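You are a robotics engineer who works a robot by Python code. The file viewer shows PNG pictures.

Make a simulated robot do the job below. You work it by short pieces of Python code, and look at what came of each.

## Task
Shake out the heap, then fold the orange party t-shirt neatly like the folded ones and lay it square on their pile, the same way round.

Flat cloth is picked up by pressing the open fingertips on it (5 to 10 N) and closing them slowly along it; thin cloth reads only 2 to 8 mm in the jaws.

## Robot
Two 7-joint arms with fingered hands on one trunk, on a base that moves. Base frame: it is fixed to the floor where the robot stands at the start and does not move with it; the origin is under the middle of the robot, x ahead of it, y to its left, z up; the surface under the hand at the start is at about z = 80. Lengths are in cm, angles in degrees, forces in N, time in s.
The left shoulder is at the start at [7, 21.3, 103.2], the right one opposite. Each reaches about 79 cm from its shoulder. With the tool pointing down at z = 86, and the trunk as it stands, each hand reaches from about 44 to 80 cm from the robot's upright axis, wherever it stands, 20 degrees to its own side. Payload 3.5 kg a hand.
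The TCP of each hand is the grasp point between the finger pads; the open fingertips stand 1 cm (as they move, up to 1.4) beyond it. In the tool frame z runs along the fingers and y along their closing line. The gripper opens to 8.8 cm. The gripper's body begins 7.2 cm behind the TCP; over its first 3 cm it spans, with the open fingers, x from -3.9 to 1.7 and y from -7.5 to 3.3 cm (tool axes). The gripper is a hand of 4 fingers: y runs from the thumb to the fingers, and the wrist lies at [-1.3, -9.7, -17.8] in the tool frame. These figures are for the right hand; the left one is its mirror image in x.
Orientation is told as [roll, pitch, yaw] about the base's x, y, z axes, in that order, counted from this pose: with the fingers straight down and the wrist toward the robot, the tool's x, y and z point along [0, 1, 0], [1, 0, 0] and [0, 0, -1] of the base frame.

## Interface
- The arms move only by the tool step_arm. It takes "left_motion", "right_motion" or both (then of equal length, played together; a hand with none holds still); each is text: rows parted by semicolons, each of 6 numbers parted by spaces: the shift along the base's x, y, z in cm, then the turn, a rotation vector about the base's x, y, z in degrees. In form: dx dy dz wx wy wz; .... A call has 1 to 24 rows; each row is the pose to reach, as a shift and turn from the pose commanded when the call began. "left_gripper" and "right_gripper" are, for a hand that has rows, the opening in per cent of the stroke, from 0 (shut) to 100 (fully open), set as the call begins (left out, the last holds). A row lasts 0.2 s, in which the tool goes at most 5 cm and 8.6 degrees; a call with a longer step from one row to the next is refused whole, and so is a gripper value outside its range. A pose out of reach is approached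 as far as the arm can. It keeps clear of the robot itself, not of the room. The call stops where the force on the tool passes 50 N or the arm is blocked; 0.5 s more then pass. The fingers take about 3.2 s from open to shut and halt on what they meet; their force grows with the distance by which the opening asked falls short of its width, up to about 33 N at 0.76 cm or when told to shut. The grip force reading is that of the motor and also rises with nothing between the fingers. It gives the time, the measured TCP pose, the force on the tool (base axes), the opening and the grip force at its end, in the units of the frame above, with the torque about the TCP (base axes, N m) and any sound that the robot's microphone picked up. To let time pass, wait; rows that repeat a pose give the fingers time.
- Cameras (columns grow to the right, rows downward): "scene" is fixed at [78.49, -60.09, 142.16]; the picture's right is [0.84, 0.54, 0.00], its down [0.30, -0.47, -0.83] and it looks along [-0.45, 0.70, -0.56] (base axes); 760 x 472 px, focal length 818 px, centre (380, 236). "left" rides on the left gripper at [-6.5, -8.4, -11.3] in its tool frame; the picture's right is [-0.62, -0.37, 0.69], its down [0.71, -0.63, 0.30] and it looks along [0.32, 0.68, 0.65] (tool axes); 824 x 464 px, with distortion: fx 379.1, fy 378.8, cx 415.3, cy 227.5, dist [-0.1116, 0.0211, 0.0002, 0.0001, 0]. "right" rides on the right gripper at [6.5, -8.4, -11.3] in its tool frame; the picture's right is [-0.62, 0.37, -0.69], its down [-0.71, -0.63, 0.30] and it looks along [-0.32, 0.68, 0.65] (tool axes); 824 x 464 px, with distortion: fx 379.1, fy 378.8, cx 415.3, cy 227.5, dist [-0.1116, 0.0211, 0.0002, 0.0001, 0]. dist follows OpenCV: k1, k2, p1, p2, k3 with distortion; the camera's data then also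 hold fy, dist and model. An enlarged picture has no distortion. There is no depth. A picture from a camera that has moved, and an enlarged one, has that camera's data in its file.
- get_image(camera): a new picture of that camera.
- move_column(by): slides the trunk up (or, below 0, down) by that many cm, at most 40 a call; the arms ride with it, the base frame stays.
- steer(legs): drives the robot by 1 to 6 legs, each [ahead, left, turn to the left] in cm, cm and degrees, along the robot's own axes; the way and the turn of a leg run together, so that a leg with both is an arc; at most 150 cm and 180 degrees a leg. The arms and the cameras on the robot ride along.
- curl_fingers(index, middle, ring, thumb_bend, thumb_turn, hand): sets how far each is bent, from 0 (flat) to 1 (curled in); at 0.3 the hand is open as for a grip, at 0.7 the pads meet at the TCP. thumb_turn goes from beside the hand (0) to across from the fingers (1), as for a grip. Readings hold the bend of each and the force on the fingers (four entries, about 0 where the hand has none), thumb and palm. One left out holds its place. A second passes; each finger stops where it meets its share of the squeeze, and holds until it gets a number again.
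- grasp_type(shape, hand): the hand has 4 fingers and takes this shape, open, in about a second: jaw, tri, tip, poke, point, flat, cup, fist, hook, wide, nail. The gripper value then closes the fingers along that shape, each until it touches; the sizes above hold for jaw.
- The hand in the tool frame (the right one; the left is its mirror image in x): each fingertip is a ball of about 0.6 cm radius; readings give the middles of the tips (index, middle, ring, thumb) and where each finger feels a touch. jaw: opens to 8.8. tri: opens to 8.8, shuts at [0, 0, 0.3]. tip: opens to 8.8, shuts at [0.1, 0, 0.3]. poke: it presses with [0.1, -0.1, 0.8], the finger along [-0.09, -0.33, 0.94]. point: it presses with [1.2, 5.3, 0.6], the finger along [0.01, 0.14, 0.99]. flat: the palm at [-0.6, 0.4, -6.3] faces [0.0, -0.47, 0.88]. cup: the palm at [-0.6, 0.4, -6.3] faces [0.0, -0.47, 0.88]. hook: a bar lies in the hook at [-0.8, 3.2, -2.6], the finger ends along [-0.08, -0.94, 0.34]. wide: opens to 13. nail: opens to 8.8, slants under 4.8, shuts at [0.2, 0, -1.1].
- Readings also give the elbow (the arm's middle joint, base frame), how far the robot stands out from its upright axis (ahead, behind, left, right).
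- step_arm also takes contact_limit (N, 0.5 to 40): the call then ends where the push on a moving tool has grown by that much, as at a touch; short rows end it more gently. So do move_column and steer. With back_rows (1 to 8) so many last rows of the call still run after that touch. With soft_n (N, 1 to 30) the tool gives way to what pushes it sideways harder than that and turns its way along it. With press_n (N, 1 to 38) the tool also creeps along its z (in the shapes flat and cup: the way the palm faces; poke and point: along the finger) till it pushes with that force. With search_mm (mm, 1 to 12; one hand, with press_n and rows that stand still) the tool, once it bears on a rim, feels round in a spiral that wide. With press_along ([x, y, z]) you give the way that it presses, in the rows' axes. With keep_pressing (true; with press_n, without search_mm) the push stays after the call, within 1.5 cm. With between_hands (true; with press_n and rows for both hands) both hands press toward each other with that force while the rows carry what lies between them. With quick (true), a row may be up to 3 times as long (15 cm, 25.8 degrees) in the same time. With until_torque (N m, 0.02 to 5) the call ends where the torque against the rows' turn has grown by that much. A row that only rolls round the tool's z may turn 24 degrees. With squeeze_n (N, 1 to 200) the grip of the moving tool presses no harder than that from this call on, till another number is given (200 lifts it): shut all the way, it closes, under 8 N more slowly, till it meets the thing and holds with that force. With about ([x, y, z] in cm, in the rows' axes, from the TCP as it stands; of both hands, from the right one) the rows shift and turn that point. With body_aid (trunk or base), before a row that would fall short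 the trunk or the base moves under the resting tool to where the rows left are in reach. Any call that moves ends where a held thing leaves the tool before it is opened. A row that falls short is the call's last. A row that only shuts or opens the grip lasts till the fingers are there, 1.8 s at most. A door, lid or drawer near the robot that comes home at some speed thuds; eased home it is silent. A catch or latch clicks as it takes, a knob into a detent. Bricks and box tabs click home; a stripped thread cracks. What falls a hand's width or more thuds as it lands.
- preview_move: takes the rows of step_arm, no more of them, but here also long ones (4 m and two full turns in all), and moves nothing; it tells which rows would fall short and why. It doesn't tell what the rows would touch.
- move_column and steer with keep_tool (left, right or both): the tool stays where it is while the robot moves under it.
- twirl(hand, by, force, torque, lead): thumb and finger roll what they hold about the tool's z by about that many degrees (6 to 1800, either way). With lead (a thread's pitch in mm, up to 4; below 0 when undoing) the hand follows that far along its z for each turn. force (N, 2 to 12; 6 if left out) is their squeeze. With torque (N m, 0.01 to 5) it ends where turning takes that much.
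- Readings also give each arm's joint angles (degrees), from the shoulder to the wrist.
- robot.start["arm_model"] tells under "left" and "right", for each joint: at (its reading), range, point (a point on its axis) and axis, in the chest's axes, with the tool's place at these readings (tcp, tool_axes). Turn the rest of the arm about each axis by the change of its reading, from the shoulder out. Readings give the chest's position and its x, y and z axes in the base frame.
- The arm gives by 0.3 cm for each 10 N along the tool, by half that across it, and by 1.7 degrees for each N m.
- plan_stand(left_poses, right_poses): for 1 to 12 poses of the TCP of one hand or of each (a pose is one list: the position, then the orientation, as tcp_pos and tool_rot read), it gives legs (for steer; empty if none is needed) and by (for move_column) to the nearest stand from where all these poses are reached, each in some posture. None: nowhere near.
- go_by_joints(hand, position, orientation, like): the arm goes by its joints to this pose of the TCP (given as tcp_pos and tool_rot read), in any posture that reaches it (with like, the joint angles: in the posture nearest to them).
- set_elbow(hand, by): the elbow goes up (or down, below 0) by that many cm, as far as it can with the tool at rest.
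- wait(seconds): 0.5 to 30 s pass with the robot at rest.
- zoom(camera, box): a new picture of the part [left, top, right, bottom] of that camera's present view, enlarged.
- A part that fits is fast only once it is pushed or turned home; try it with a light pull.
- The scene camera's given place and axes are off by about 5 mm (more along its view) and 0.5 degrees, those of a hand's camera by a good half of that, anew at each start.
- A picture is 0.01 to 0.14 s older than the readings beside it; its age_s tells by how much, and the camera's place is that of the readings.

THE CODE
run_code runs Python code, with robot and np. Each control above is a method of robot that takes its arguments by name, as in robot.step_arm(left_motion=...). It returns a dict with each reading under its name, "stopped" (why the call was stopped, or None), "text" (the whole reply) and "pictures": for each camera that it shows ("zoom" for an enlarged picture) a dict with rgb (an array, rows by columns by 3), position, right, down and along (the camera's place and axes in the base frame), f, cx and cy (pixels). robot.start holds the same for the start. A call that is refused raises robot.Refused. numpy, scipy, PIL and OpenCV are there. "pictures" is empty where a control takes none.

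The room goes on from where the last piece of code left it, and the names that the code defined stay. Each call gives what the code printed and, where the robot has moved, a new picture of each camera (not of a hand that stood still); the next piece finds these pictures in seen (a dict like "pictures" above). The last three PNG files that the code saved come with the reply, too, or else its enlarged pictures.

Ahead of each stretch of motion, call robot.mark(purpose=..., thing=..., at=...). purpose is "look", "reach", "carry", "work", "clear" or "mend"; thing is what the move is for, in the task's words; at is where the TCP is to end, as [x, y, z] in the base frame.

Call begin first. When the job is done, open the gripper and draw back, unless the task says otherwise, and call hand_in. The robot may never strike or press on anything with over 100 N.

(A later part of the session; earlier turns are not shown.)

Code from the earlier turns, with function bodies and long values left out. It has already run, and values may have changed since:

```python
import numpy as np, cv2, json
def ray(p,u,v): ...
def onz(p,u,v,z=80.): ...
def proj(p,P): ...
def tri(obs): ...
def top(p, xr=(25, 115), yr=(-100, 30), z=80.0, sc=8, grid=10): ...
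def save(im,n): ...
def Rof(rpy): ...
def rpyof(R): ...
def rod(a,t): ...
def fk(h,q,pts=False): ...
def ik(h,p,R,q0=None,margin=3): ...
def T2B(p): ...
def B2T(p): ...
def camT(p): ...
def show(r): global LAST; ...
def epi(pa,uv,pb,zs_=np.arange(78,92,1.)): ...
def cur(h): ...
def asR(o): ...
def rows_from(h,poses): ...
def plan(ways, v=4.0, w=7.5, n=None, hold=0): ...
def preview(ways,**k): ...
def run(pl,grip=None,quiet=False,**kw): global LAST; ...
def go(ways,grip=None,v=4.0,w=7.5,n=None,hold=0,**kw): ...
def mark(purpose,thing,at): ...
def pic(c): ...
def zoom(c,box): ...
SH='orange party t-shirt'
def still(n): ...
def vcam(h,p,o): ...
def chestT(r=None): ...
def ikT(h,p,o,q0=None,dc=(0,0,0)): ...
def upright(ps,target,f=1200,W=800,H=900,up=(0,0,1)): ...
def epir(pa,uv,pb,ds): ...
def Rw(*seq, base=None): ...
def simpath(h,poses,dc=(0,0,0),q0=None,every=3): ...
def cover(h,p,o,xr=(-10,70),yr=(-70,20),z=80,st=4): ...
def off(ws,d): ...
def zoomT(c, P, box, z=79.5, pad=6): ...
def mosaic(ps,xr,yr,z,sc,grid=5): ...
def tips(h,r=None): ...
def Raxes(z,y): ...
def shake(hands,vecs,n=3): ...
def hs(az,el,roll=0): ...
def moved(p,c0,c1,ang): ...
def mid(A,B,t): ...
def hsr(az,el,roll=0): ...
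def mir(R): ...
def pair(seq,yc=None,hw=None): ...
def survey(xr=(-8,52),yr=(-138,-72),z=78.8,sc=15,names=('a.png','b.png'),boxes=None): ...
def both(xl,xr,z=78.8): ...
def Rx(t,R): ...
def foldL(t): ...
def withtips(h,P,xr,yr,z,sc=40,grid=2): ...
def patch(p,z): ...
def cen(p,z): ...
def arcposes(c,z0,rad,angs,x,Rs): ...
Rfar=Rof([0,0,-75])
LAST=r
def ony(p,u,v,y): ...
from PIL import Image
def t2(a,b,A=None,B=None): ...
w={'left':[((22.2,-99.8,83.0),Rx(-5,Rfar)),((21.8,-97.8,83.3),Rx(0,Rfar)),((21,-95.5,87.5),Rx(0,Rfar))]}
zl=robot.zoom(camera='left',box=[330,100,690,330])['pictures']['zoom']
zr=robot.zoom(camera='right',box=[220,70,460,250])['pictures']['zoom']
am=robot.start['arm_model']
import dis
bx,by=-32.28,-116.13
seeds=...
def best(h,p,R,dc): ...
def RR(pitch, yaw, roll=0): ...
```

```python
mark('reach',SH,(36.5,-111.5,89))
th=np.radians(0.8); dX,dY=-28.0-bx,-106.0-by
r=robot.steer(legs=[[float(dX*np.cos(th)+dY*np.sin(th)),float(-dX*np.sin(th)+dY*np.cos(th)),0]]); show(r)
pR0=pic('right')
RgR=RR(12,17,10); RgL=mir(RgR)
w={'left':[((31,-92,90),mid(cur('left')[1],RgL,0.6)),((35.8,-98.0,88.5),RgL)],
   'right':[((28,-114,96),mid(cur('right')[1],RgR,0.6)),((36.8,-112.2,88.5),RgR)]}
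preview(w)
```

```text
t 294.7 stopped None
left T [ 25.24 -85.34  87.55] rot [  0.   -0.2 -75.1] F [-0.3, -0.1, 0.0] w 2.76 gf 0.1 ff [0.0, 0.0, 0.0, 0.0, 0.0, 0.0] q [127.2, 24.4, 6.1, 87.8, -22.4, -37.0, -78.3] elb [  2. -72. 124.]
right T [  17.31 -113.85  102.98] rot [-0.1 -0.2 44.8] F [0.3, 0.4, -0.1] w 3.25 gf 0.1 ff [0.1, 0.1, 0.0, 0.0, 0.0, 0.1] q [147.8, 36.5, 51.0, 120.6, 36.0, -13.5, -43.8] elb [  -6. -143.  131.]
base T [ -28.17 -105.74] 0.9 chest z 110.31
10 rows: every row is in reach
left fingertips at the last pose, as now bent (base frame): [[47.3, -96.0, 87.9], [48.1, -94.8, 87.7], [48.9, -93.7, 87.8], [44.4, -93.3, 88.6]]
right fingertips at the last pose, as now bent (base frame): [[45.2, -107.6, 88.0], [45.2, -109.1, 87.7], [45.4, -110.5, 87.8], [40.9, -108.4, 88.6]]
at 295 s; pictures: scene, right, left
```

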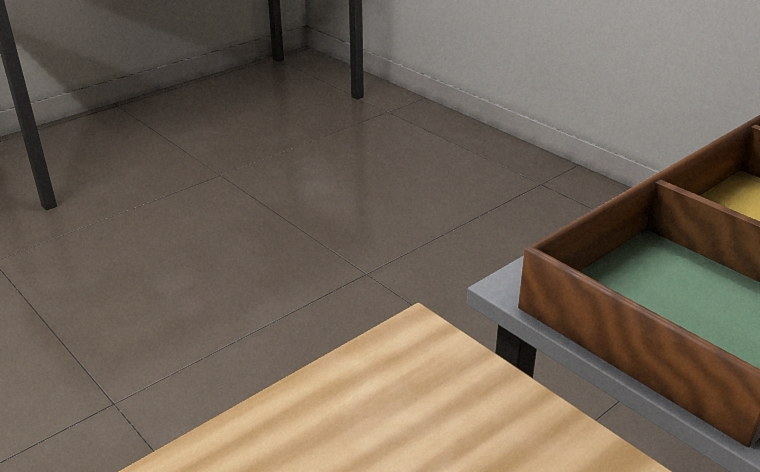

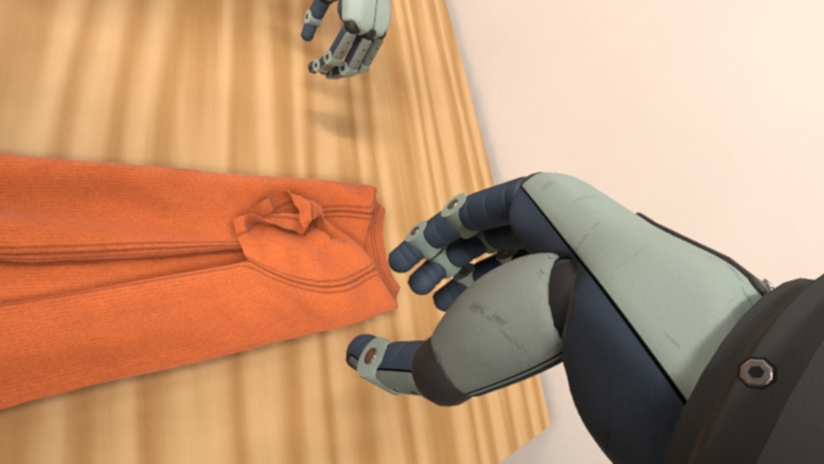

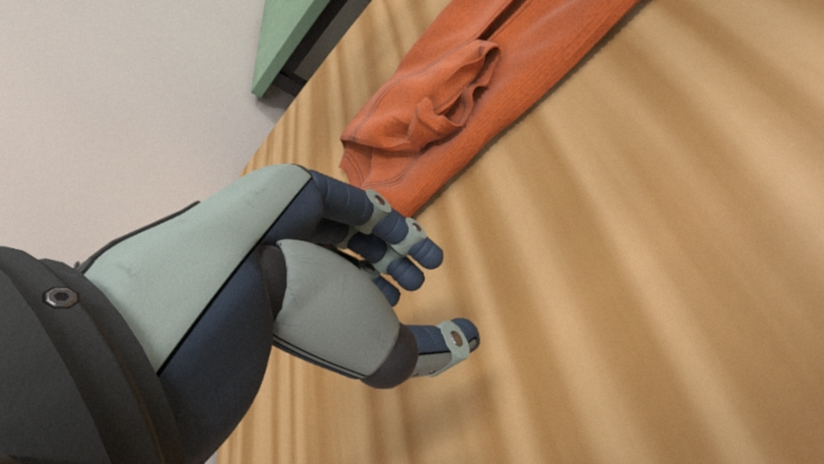

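```python
zl=robot.zoom(camera='left',box=[320,20,540,200])['pictures']['zoom']
zr=robot.zoom(camera='right',box=[210,165,430,325])['pictures']['zoom']
Image.fromarray(zl['rgb']).save('a.png'); Image.fromarray(zr['rgb']).save('b.png')
Zl,Zr=camT(zl),camT(zr)
```

```text
at 295 s; pictures: a.png, b.png
```

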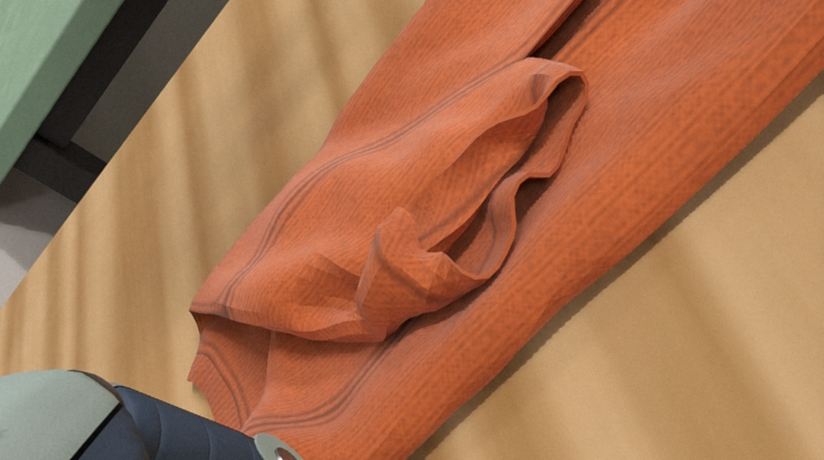

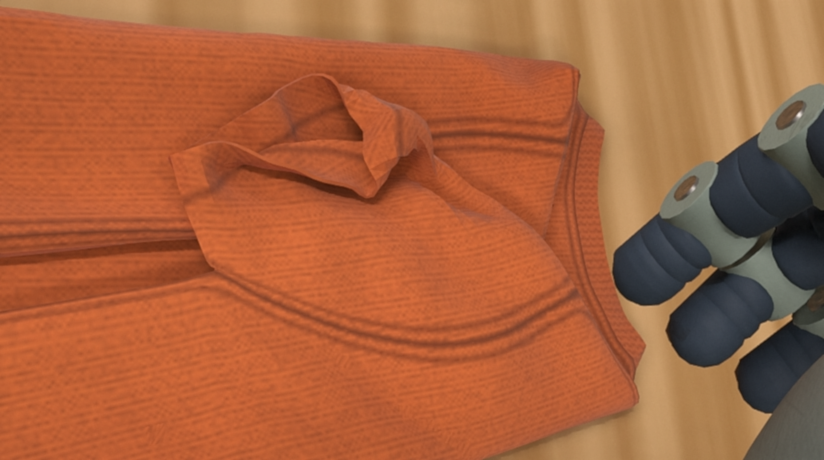

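```python
for n,a,b in [('cuff far corner',(399,208),(371,198)),('cuff near corner',(583,72),(171,156)),('R armpit',(530,58),(212,268)),('B tip',(487,278),(325,74)),('R shoulder',(190,308),(637,403)),('R collar',(188,380),(644,346))]:
    print(n,t2(a,b))
survey(xr=(8,44),yr=(-122,-90),z=81,sc=24)
```

```text
cuff far corner (array([  25.47871883, -104.40398419,   82.03824845]), [np.float64(0.15686820732129897), np.float64(0.15686820732130172)])
cuff near corner (array([  18.77750271, -103.2023958 ,   81.76098032]), [np.float64(0.24526893540135697), np.float64(0.24526893540135855)])
R armpit (array([  19.97926903, -106.67515937,   81.12797002]), [np.float64(0.31642977271422534), np.float64(0.316429772714238)])
B tip (array([ 24.13957523, -99.61384643,  81.54068796]), [np.float64(0.4581769669719819), np.float64(0.4581769669719744)])
R shoulder (array([  37.81420291, -112.62677558,   80.6272838 ]), [np.float64(0.1307901243203581), np.float64(0.13079012432035445)])
R collar (array([  39.66178249, -110.08829252,   79.67923877]), [np.float64(0.1601692361690936), np.float64(0.1601692361690978)])
at 295 s; pictures: a.png, b.png
```

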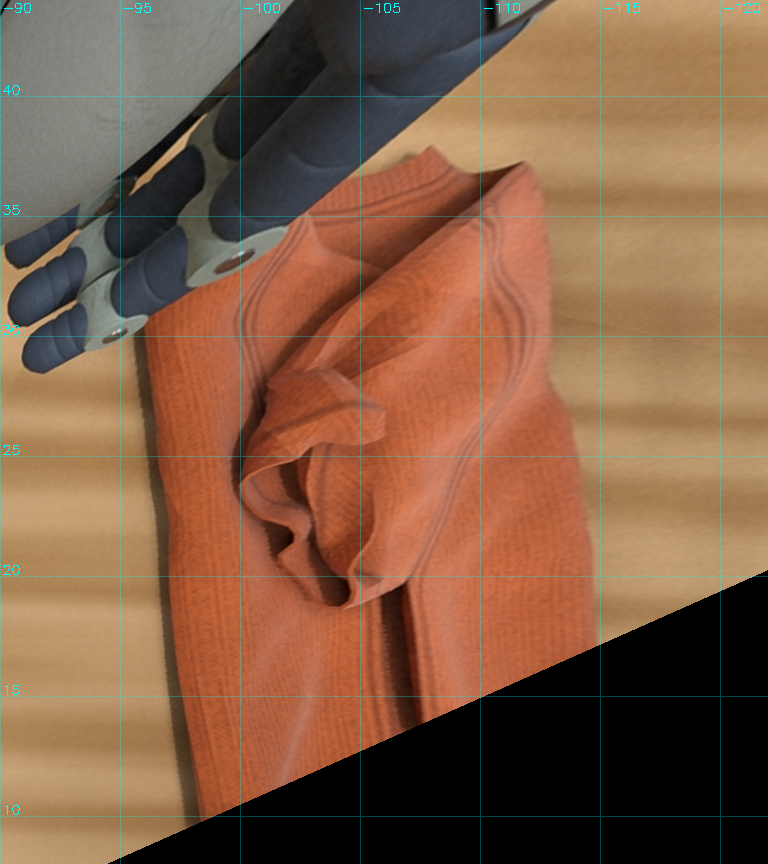

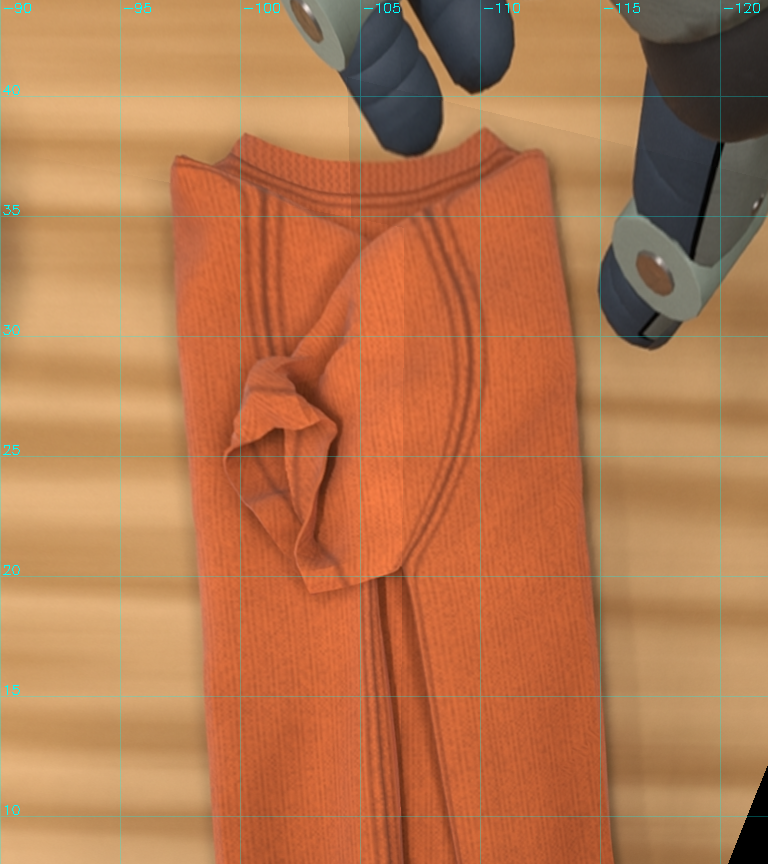

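```python
import io,contextlib
def prevtxt(w,**k):
    b=io.StringIO()
    with contextlib.redirect_stdout(b): preview(w,**k)
    return b.getvalue().split('\n')[0][:400]
for yaw,roll in [(8,6),(10,10),(14,10),(17,10),(22,8),(25,12)]:
    Rr_=RR(12,yaw,roll); Rl_=mir(Rr_)
    w={'left':[((31,-92,90),mid(cur('left')[1],Rl_,0.6)),((37,-98.5,88),Rl_),((37.3,-99.2,81.6),Rl_)],
       'right':[((28,-114,96),mid(cur('right')[1],Rr_,0.6)),((37.4,-111.8,88),Rr_),((37.7,-111.1,81.6),Rr_)]}
    print(yaw,roll,prevtxt(w))
```

```text
8 6 13 rows: every row is in reach
10 10 13 rows: every row is in reach
14 10 12 rows: every row is in reach
17 10 12 rows: every row is in reach
22 8 12 rows: every row is in reach
25 12 11 rows: every row is in reach
at 295 s; pictures: scene
```

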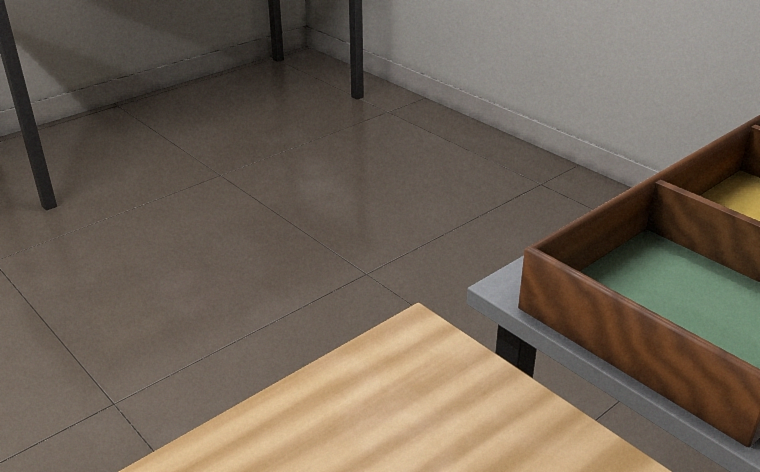

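```python
CAMR=np.array([6.5,-8.4,-11.3]); WR=np.array([-1.3,-9.7,-17.8])
tipsopen=np.array([[0.5,2.5,0.65],[-0.9,2.6,0.75],[-2.3,2.6,0.4],[0,-2.6,0.55]])
for pitch,yaw,roll in [(12,8,6),(12,10,10),(12,14,10),(12,17,10),(12,14,14),(12,22,8),(5,17,10),(-50,15,0),(-50,20,0),(-20,17,6)]:
    R=RR(pitch,yaw,roll)
    print(pitch,yaw,roll,'cam',np.round(R@CAMR,1),'wrist',np.round(R@WR,1),'tips',np.round(tipsopen@R.T,2).tolist())
```

```text
12 8 6 cam [-6.7  4.3 13.3] wrist [-5.5 -4.1 19.1] tips [[2.22, 0.93, -1.06], [2.49, -0.42, -1.33], [2.76, -1.83, -1.13], [-2.63, -0.37, -0.04]]
12 10 10 cam [-6.9  3.1 13.5] wrist [-5.5 -5.6 18.7] tips [[2.19, 1.08, -0.98], [2.51, -0.24, -1.34], [2.82, -1.65, -1.24], [-2.62, -0.45, -0.08]]
12 14 10 cam [-7.3  2.6 13.5] wrist [-5.3 -6.  18.7] tips [[2.12, 1.23, -0.96], [2.53, -0.07, -1.31], [2.94, -1.45, -1.2], [-2.58, -0.63, -0.11]]
12 17 10 cam [-7.5  2.2 13.4] wrist [-5.2 -6.3 18.6] tips [[2.06, 1.34, -0.94], [2.55, 0.06, -1.28], [3.02, -1.3, -1.17], [-2.54, -0.77, -0.13]]
12 14 14 cam [-7.3  1.6 13.6] wrist [-5.3 -7.3 18.2] tips [[2.12, 1.29, -0.87], [2.53, 0.02, -1.31], [2.94, -1.36, -1.3], [-2.58, -0.62, -0.15]]
12 22 8 cam [-7.9  2.  13.2] wrist [-4.9 -6.  18.8] tips [[1.95, 1.48, -0.96], [2.55, 0.24, -1.25], [3.14, -1.07, -1.09], [-2.46, -0.99, -0.14]]
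5 17 10 cam [-9.   1.9 12.5] wrist [-7.4 -6.8 17.7] tips [[2.18, 1.32, -0.65], [2.68, 0.05, -0.98], [3.12, -1.32, -0.87], [-2.52, -0.7, -0.45]]
-50 15 0 cam [-15.3   2.6   0.8] wrist [-18.9  -6.4   4. ] tips [[1.9, 1.03, 1.5], [2.4, -0.29, 1.51], [2.51, -1.71, 1.73], [-1.21, -0.32, -2.35]]
-50 20 0 cam [-15.4   1.3   0.8] wrist [-18.2  -8.    4. ] tips [[1.81, 1.19, 1.5], [2.42, -0.08, 1.51], [2.65, -1.48, 1.73], [-1.17, -0.43, -2.35]]
-20 17 6 cam [-13.1   2.    8. ] wrist [-14.2  -7.1  12.7] tips [[2.31, 1.2, 0.37], [2.84, -0.09, 0.18], [3.14, -1.49, 0.36], [-2.16, -0.51, -1.47]]
at 295 s; pictures: none, as the robot has not moved
```

```python
RgR=RR(10,19,8); RgL=mir(RgR)
w={'left':[((31,-92,89.5),mid(cur('left')[1],RgL,0.55)),((36.6,-98.2,87),RgL),((37.15,-99.0,84.2),RgL)],
   'right':[((28,-113.5,96),mid(cur('right')[1],RgR,0.6)),((37.0,-111.6,87.5),RgR),((37.6,-111.1,84.2),RgR)]}
print(prevtxt(w))
r=go(w,grip={'left':40,'right':40},v=4)
def two(xr,yr,z,sc=40):
    a=withtips('left',pic('left'),xr,yr,z,sc); b=withtips('right',pic('right'),xr,yr,z,sc)
    return a,b
print(np.round(tips('left'),2)); print(np.round(tips('right'),2))
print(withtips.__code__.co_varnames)
```

```text
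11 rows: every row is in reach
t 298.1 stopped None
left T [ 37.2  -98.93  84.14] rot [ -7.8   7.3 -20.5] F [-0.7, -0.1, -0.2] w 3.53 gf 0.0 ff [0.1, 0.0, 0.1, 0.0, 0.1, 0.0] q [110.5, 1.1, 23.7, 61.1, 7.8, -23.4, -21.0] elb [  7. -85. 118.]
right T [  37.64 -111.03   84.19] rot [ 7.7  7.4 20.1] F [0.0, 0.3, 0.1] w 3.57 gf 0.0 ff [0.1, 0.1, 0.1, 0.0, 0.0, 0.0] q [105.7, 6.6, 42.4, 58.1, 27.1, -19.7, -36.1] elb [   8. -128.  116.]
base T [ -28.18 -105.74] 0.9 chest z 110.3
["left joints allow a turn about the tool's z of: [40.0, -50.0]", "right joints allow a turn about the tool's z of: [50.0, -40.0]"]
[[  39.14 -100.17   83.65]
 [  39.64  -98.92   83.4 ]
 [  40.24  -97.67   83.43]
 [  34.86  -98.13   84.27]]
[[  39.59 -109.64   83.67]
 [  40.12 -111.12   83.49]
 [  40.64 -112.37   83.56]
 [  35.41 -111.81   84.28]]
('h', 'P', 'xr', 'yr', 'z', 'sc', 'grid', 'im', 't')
at 298 s; pictures: scene, right, left
```

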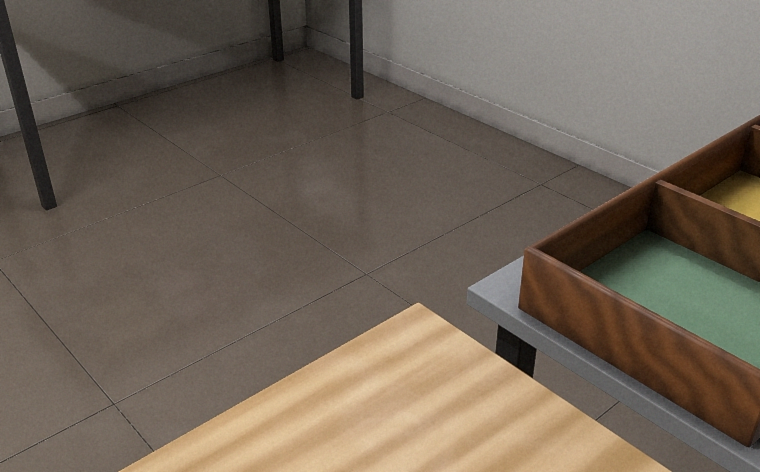

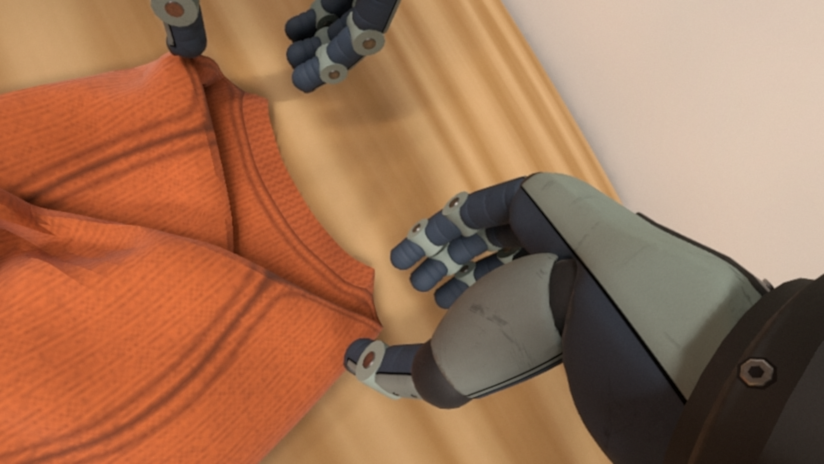

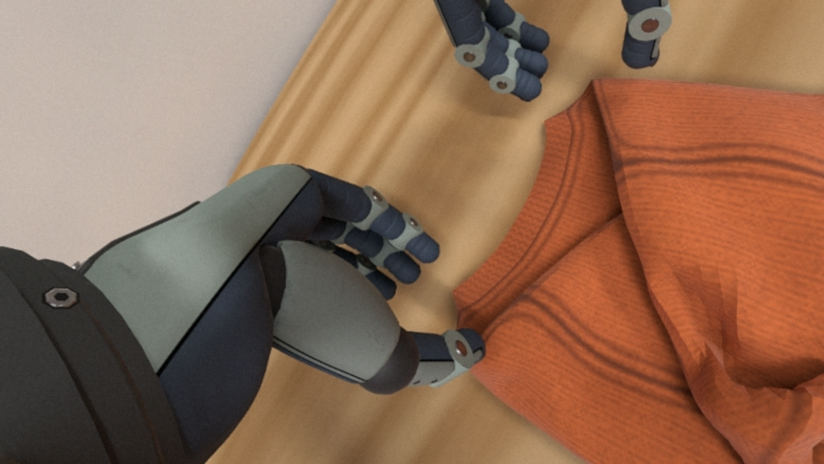

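```python
PL,PR=pic('left'),pic('right')
a=withtips('left',[PL],(29,44),(-116,-93),80.4,sc=36); b=withtips('right',[PR],(29,44),(-116,-93),80.4,sc=36)
save(a,'a.png'); save(b,'b.png')
print(PL.keys())
for n,p,q in [('R collar',(543,122),(375,268)),('L collar',(453,293),(267,97)),('R corner',(594,80),(383,330)),('cross',(622,212),(234,251))]:
    print(n,tri([(PL,*p),(PR,*q)]))
```

```text
dict_keys(['position', 'right', 'down', 'along', 'f', 'cx', 'cy', 'fy', 'dist', 'model', 'age_s', 'rgb'])
R collar (array([  40.43299624, -109.90886978,   78.71545561]), [np.float64(0.293496687686723), np.float64(0.2934966876867325)])
L collar (array([ 39.38044135, -98.98242639,  79.71109593]), [np.float64(0.35938481857949206), np.float64(0.35938481857950844)])
R corner (array([  38.67751047, -112.89323571,   79.10235443]), [np.float64(0.2626946610135602), np.float64(0.26269466101357414)])
cross (array([  33.66084103, -105.96513647,   80.86133794]), [np.float64(0.32732459781223033), np.float64(0.32732459781221573)])
at 298 s; pictures: a.png, b.png
```

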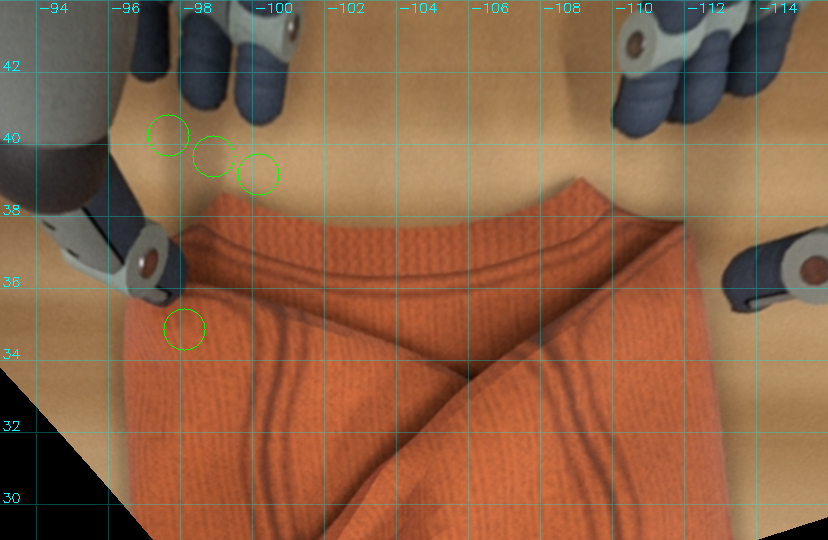

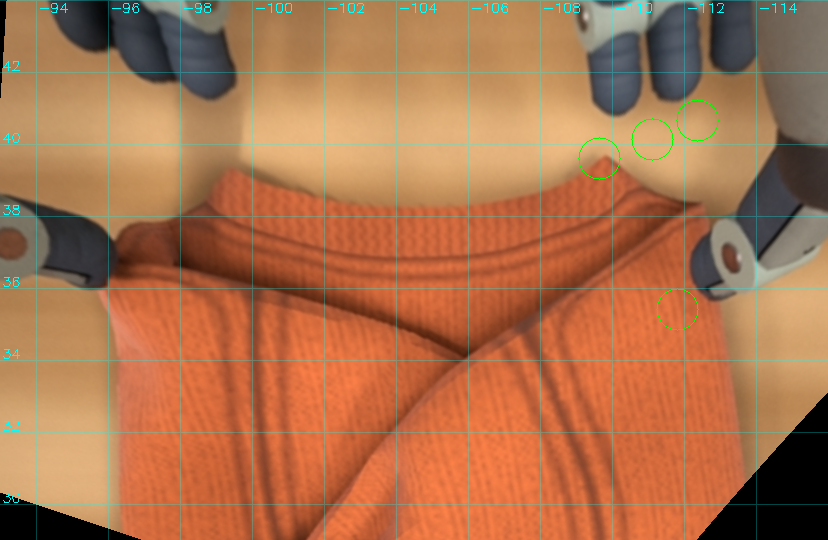

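```python
mark('reach',SH,(38.1,-110.9,81.2))
r=go({'left':[((37.15,-98.7,81.7),RgL)],'right':[((38.1,-110.9,81.7),RgR)]},v=1.5,quiet=True)
r=robot.step_arm(left_motion=still(4),right_motion=still(4),press_n=5); show(r)
print(np.round(tips('left'),2)); print(np.round(tips('right'),2))
```

```text
["left joints allow a turn about the tool's z of: [40.0, -50.0]", "right joints allow a turn about the tool's z of: [40.0, -40.0]"]
t 300.7 stopped None
left T [ 37.08 -98.75  81.09] rot [ -7.3   7.1 -19.9] F [0.0, -0.2, 2.1] w 3.53 gf 0.0 ff [0.0, 1.9, 0.0, 0.1, 0.0, 0.0] q [106.7, 0.6, 22.9, 59.8, 7.2, -20.5, -21.1] elb [  8. -85. 116.]
right T [  38.13 -110.82   81.66] rot [ 7.5  7.  20.1] F [1.0, -0.4, 4.6] w 3.6 gf 0.0 ff [0.0, 4.0, 0.1, 0.0, 0.0, 0.1] q [101.6, 4.9, 41.3, 53.9, 25.0, -19.3, -36.6] elb [   9. -127.  114.]
base T [ -28.17 -105.74] 0.9 chest z 110.3
[[ 39.04 -99.97  80.61]
 [ 39.45 -98.74  80.43]
 [ 40.12 -97.45  80.41]
 [ 34.73 -97.97  81.21]]
[[  40.09 -109.43   81.15]
 [  40.55 -110.86   80.95]
 [  41.14 -112.16   81.06]
 [  35.91 -111.61   81.73]]
at 301 s; pictures: scene, right, left
```

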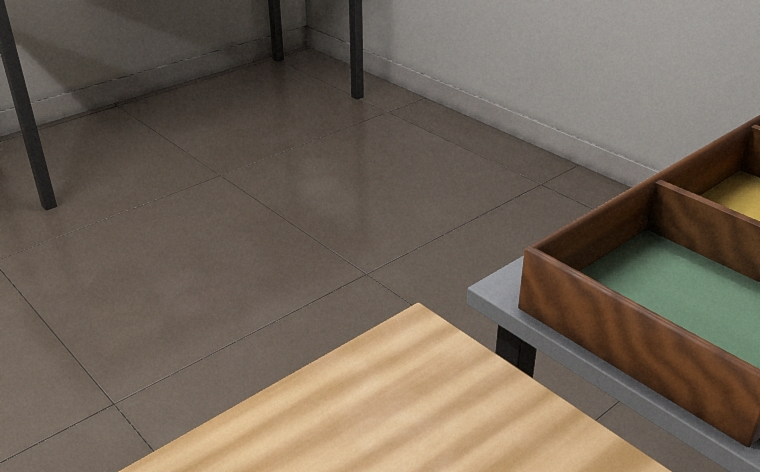

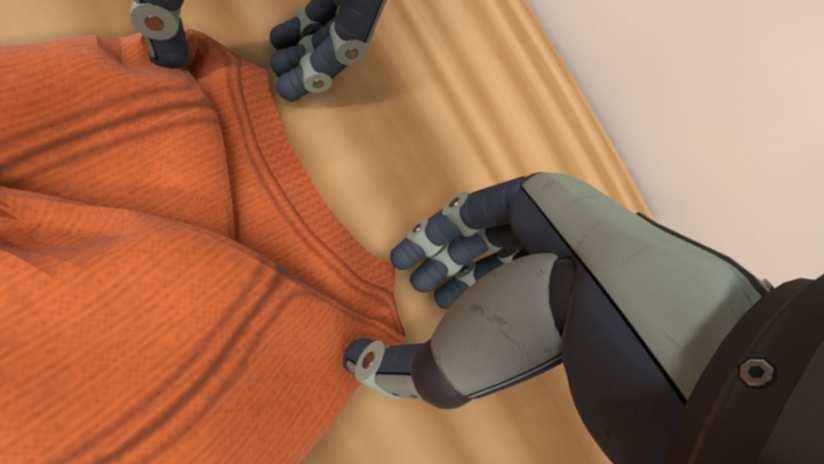

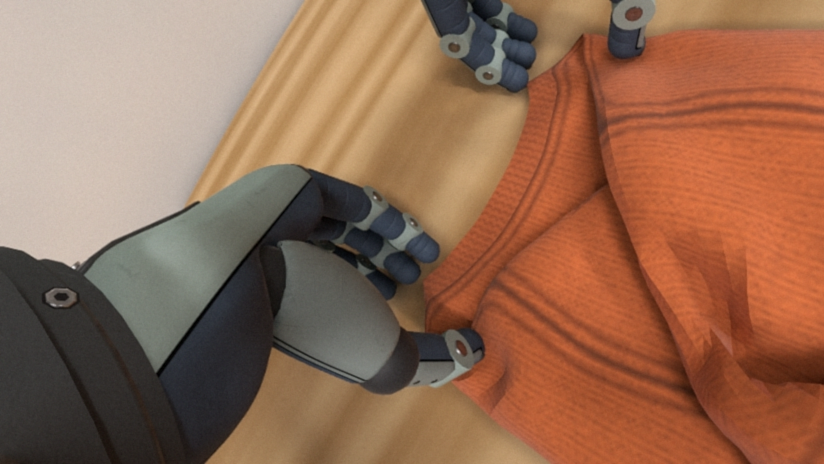

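```python
mark('work',SH,(36.5,-111.5,81.3))
pl_,_=cur('left'); pr_,_=cur('right')
def lin(d,n,hold): 
    dB=T2B(np.array(d,float))-T2B(np.zeros(3))
    rows=[dB*(i+1)/n for i in range(n)]+[dB]*hold
    return '; '.join('%.3f %.3f %.3f 0 0 0'%tuple(x) for x in rows)
r=robot.step_arm(left_motion=lin((-1.55,0.5,-0.4),7,4),right_motion=lin((-1.55,-0.55,-0.4),7,4),left_gripper=0,right_gripper=0); show(r)
print(r['left_fingertips'],r['right_fingertips'])
zl=robot.zoom(camera='left',box=[330,170,690,400])['pictures']['zoom']
zr=robot.zoom(camera='right',box=[160,170,520,400])['pictures']['zoom']
Image.fromarray(zl['rgb']).save('a.png'); Image.fromarray(zr['rgb']).save('b.png')
```

```text
t 303.2 stopped None
left T [ 35.44 -98.36  80.96] rot [ -7.3   7.  -19.9] F [-0.1, -0.6, 7.7] w 0.0 gf 33.3 ff [0.0, 0.1, 0.0, 0.1, 0.1, 0.0] q [109.0, 2.1, 22.9, 66.0, 6.9, -16.8, -21.1] elb [  7. -84. 117.]
right T [  36.46 -111.29   81.48] rot [ 7.7  7.2 20.1] F [-1.2, 0.6, 8.6] w 0.0 gf 32.9 ff [0.1, 0.1, 0.1, 0.0, 0.0, 0.0] q [103.5, 7.8, 41.7, 61.0, 24.9, -15.7, -35.8] elb [   9. -129.  115.]
base T [ -28.18 -105.74] 0.9 chest z 110.3
[[-0.53, 0.21, 0.27], [0.91, 0.19, 0.22], [2.28, -0.12, 0.16], [0.11, -0.46, 0.24]] [[0.55, 0.46, 0.43], [-0.91, 0.2, 0.31], [-2.28, -0.07, 0.05], [0.13, -0.6, 0.34]]
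at 303 s; pictures: scene, right, left, a.png, b.png
```

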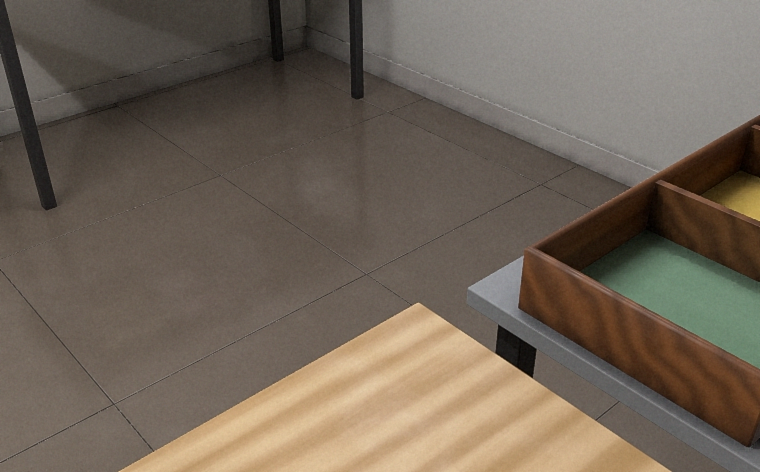

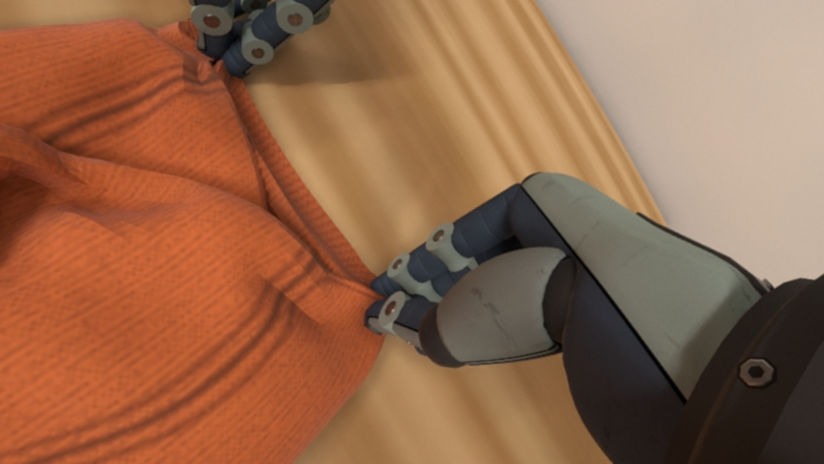

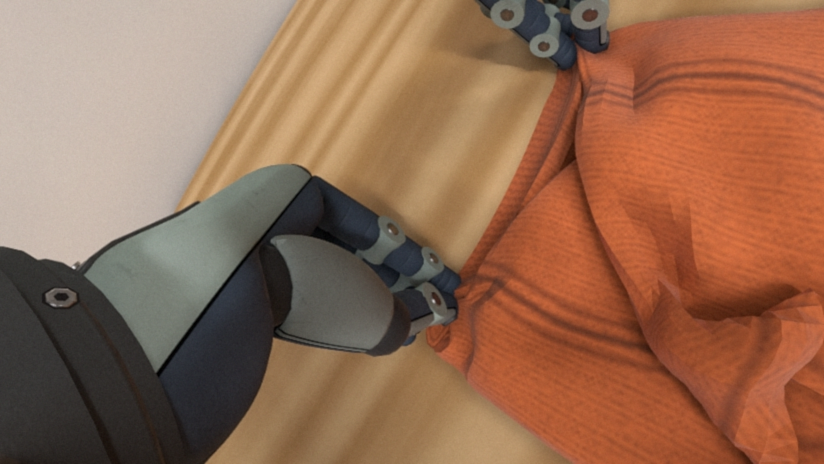

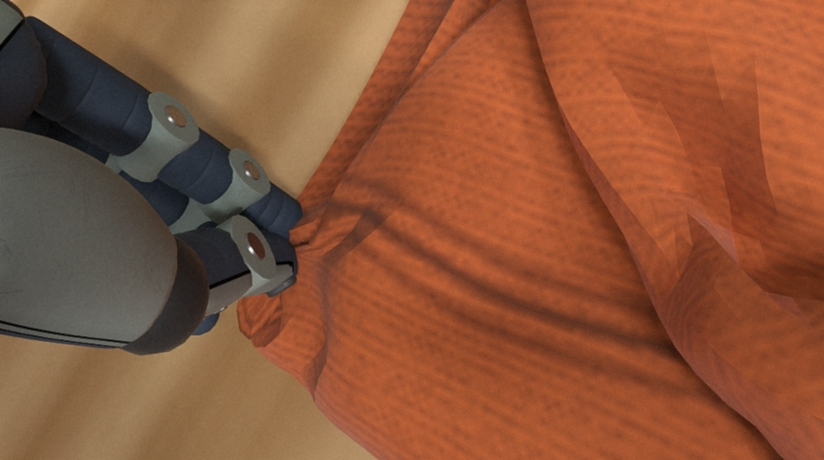

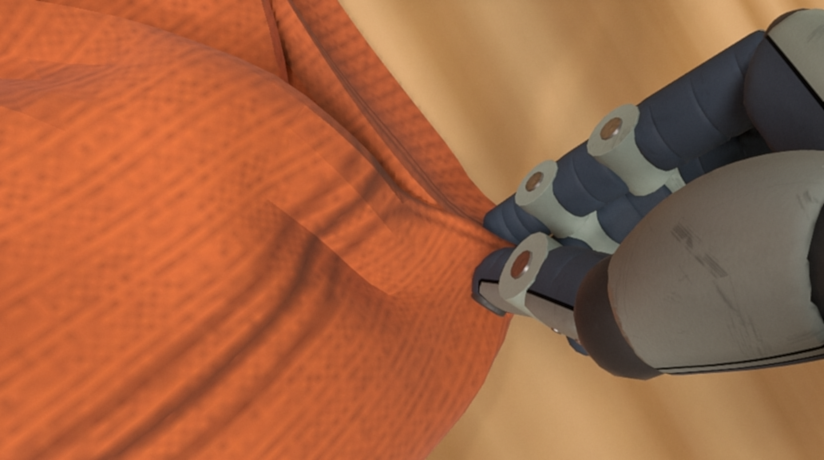

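```python
mark('work',SH,(37.3,-113.7,84.3))
R1=RR(4,19,7)
w={'left':[((35.9,-98.7,82.5),RgL),((37.1,-100.7,83.9),mir(R1))],'right':[((36.7,-111.65,83),RgR),((37.3,-113.7,84.3),R1)]}
r=go(w,v=1.5)
survey(xr=(16,44),yr=(-120,-92),z=81.5,sc=26)
```

```text
t 304.9 stopped None
left T [  37.09 -100.66   83.48] rot [ -6.8   1.9 -19.4] F [-0.7, 0.0, 0.3] w 0.0 gf 21.1 ff [0.0, 0.1, 0.1, 0.1, 0.0, 0.1] q [111.4, 0.5, 24.3, 67.0, 7.2, -12.7, -19.6] elb [  7. -85. 119.]
right T [  37.37 -113.86   83.85] rot [ 6.5  1.7 19.4] F [0.1, 0.5, 0.2] w 0.0 gf 33.2 ff [0.0, 0.0, 0.0, 0.0, 0.1, 0.1] q [108.1, 13.9, 41.3, 69.7, 22.2, -8.7, -36.9] elb [   8. -132.  117.]
base T [ -28.17 -105.74] 0.9 chest z 110.3
["left joints allow a turn about the tool's z of: [50.0, -60.0]", "right joints allow a turn about the tool's z of: [60.0, -50.0]"]
at 305 s; pictures: scene, right, left, a.png, b.png
```

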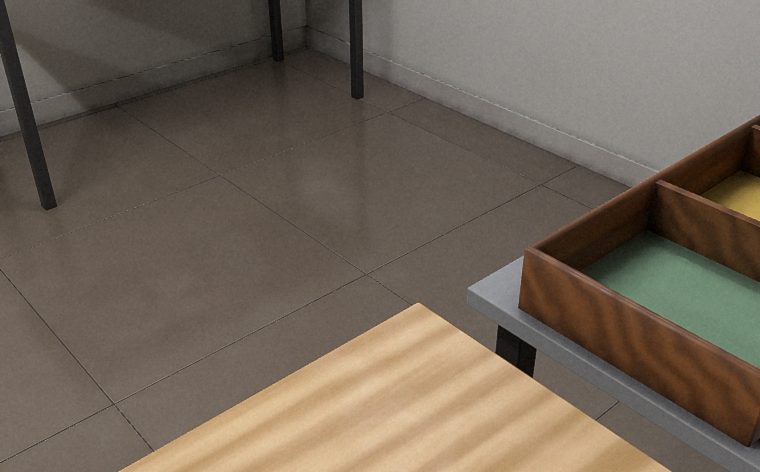

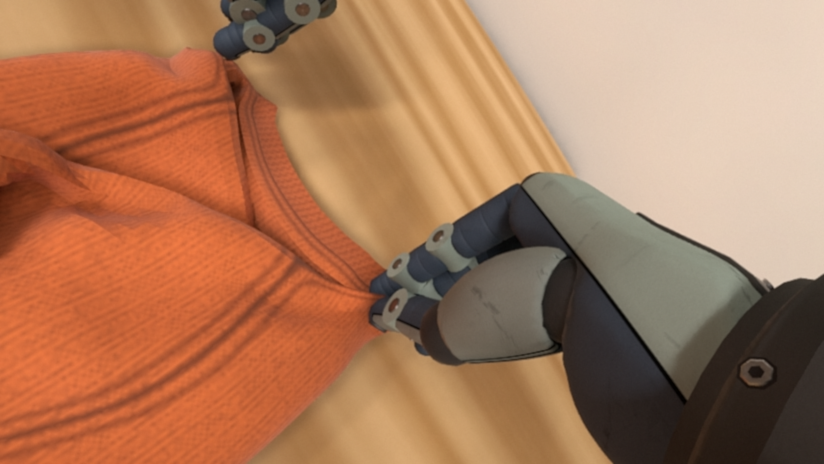

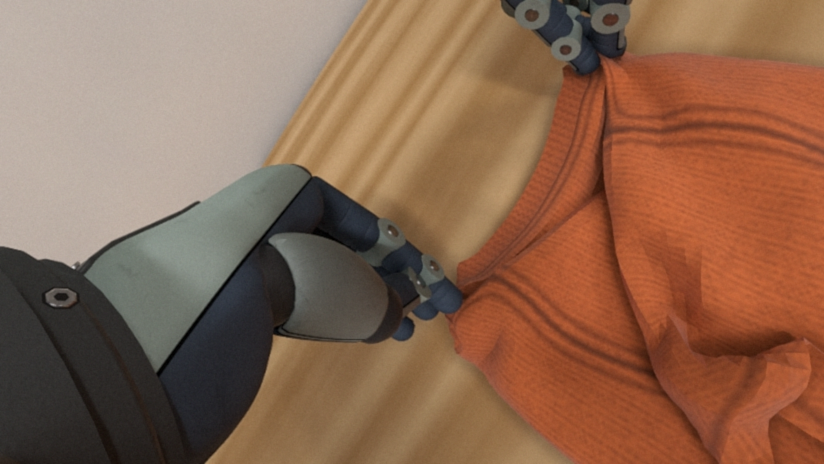

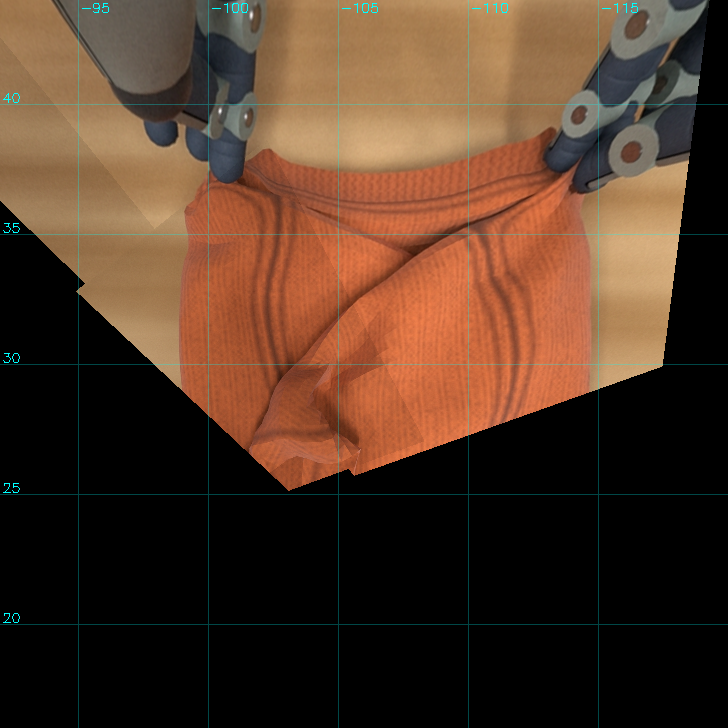

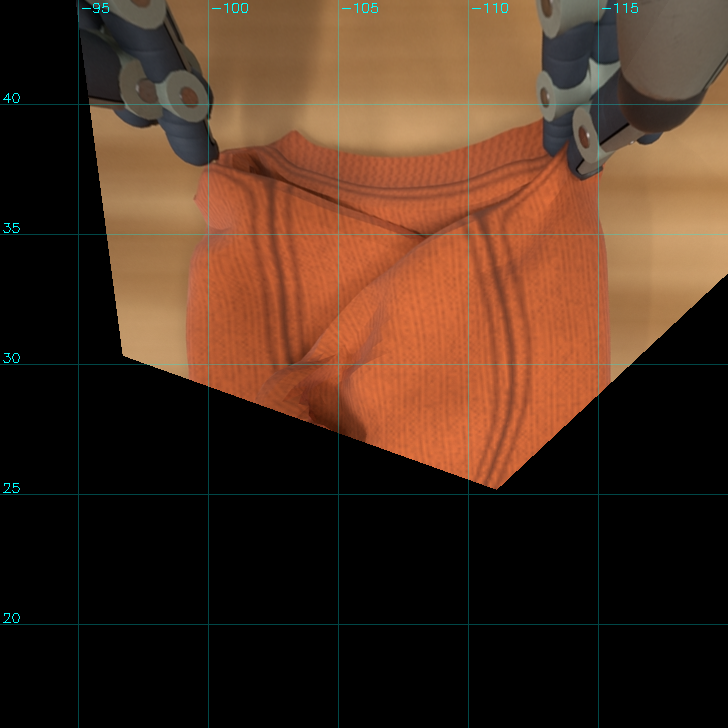

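```python
mark('mend',SH,(37,-100.3,84.8))
r=go({'left':[((37.0,-100.3,84.8),RgL)]},grip={'left':42},n=4,hold=3)
PL,PR=pic('left'),pic('right')
zl=robot.zoom(camera='left',box=[380,220,620,400])['pictures']['zoom']
zr=robot.zoom(camera='right',box=[110,0,350,180])['pictures']['zoom']
Image.fromarray(zl['rgb']).save('a.png'); Image.fromarray(zr['rgb']).save('b.png')
Zl,Zr=camT(zl),camT(zr)
print(np.round(tips('left'),2))
```

```text
t 306.8 stopped None
left T [  37.05 -100.32   84.72] rot [ -7.6   7.3 -20. ] F [-0.9, -0.2, 0.1] w 3.64 gf 0.0 ff [0.0, 0.0, 0.1, 0.1, 0.1, 0.1] q [111.4, -0.6, 24.1, 61.2, 8.7, -23.3, -19.2] elb [  7. -86. 119.]
right T [  37.36 -113.83   83.8 ] rot [ 6.5  1.7 19.4] F [0.0, 0.5, -0.2] w 0.0 gf 33.2 ff [0.0, 0.0, 0.0, 0.1, 0.1, 0.0] q [108.0, 13.8, 41.3, 69.7, 22.2, -8.7, -36.9] elb [   8. -132.  117.]
base T [ -28.18 -105.74] 0.9 chest z 110.3
["left joints allow a turn about the tool's z of: [40.0, -50.0]"]
[[  39.2  -101.71   84.19]
 [  39.53 -100.3    83.96]
 [  40.17  -99.02   83.98]
 [  34.67  -99.51   84.72]]
at 307 s; pictures: scene, left, a.png, b.png
```

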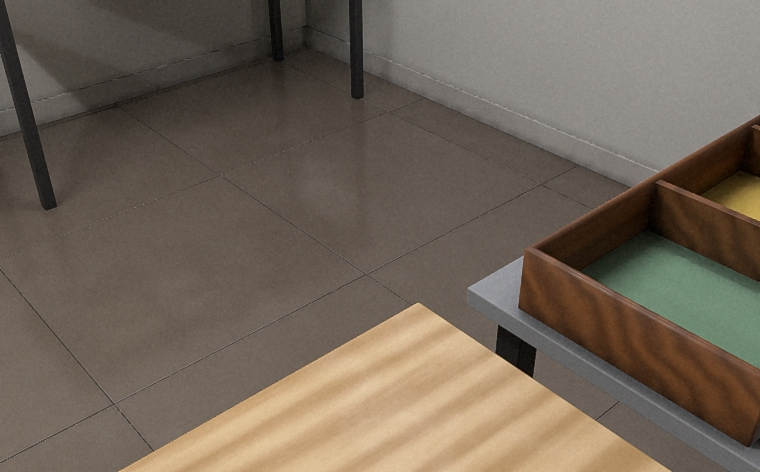

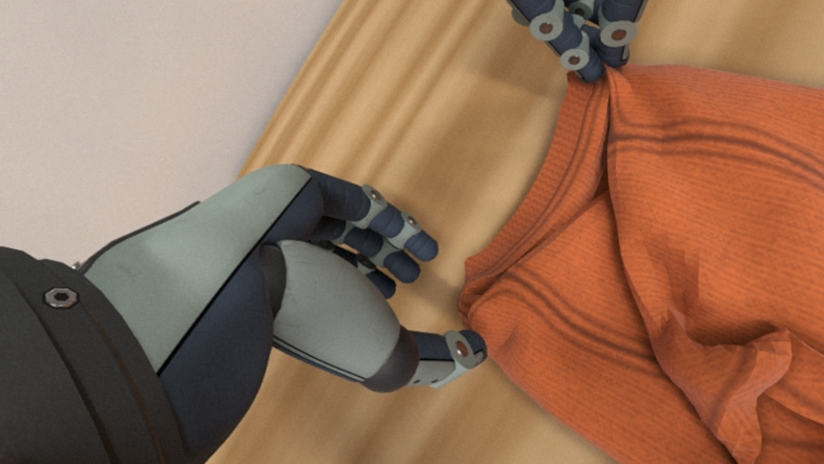

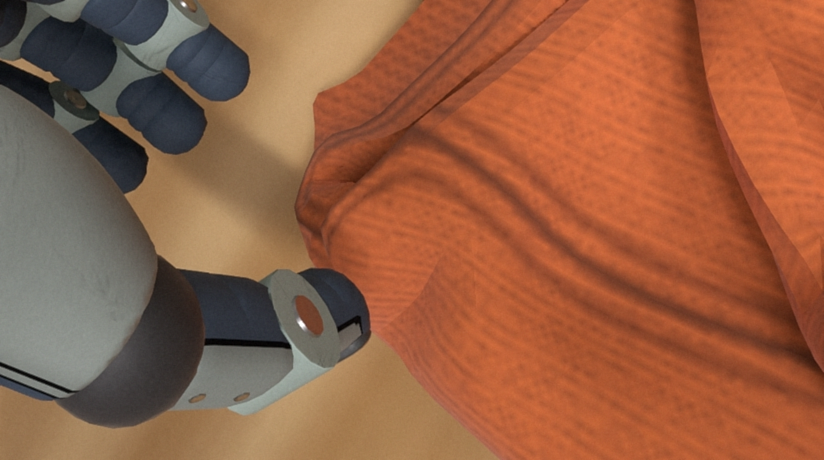

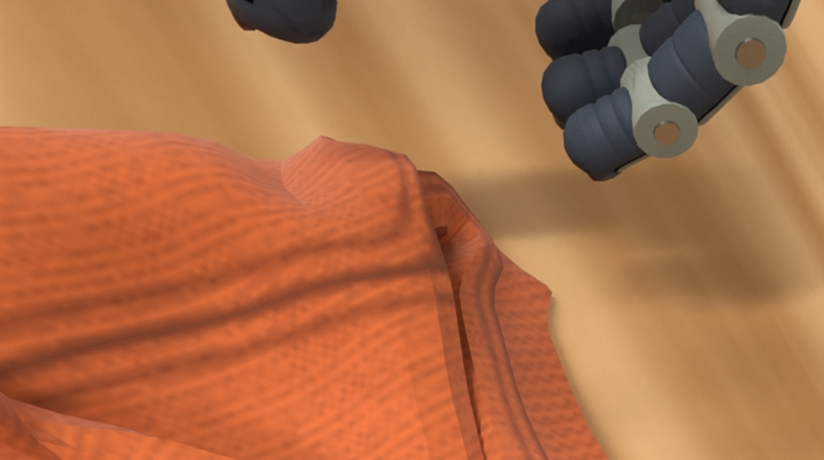

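```python
for n,a,b in [('collar',(317,94),(552,293)),('ridge',(297,207),(432,172)),('rib end',(322,143),(499,252)),('flap armhole',(410,130),(447,265)),('side bump',(378,332),(321,137))]:
    print(n,t2(a,b))
a=withtips('left',[PL],(29,44),(-116,-93),81.2,sc=36); b=withtips('left',[PR],(29,44),(-116,-93),81.2,sc=36)
save(a,'a.png'); save(b,'b.png')
```

```text
collar (array([  40.04334344, -102.34062185,   79.565448  ]), [np.float64(0.33912021746197735), np.float64(0.3391202174619667)])
ridge (array([  37.96123353, -100.18455866,   81.25498533]), [np.float64(0.21207965541303533), np.float64(0.2120796554130438)])
rib end (array([  38.92752242, -101.50205111,   80.20383068]), [np.float64(0.3325877545984951), np.float64(0.33258775459851714)])
flap armhole (array([  36.5460692 , -102.72030765,   81.93037282]), [np.float64(0.3243325267569318), np.float64(0.32433252675693214)])
side bump (array([ 35.6369148 , -99.38289847,  81.44659059]), [np.float64(0.6749520318238403), np.float64(0.6749520318238296)])
at 307 s; pictures: a.png, b.png
```

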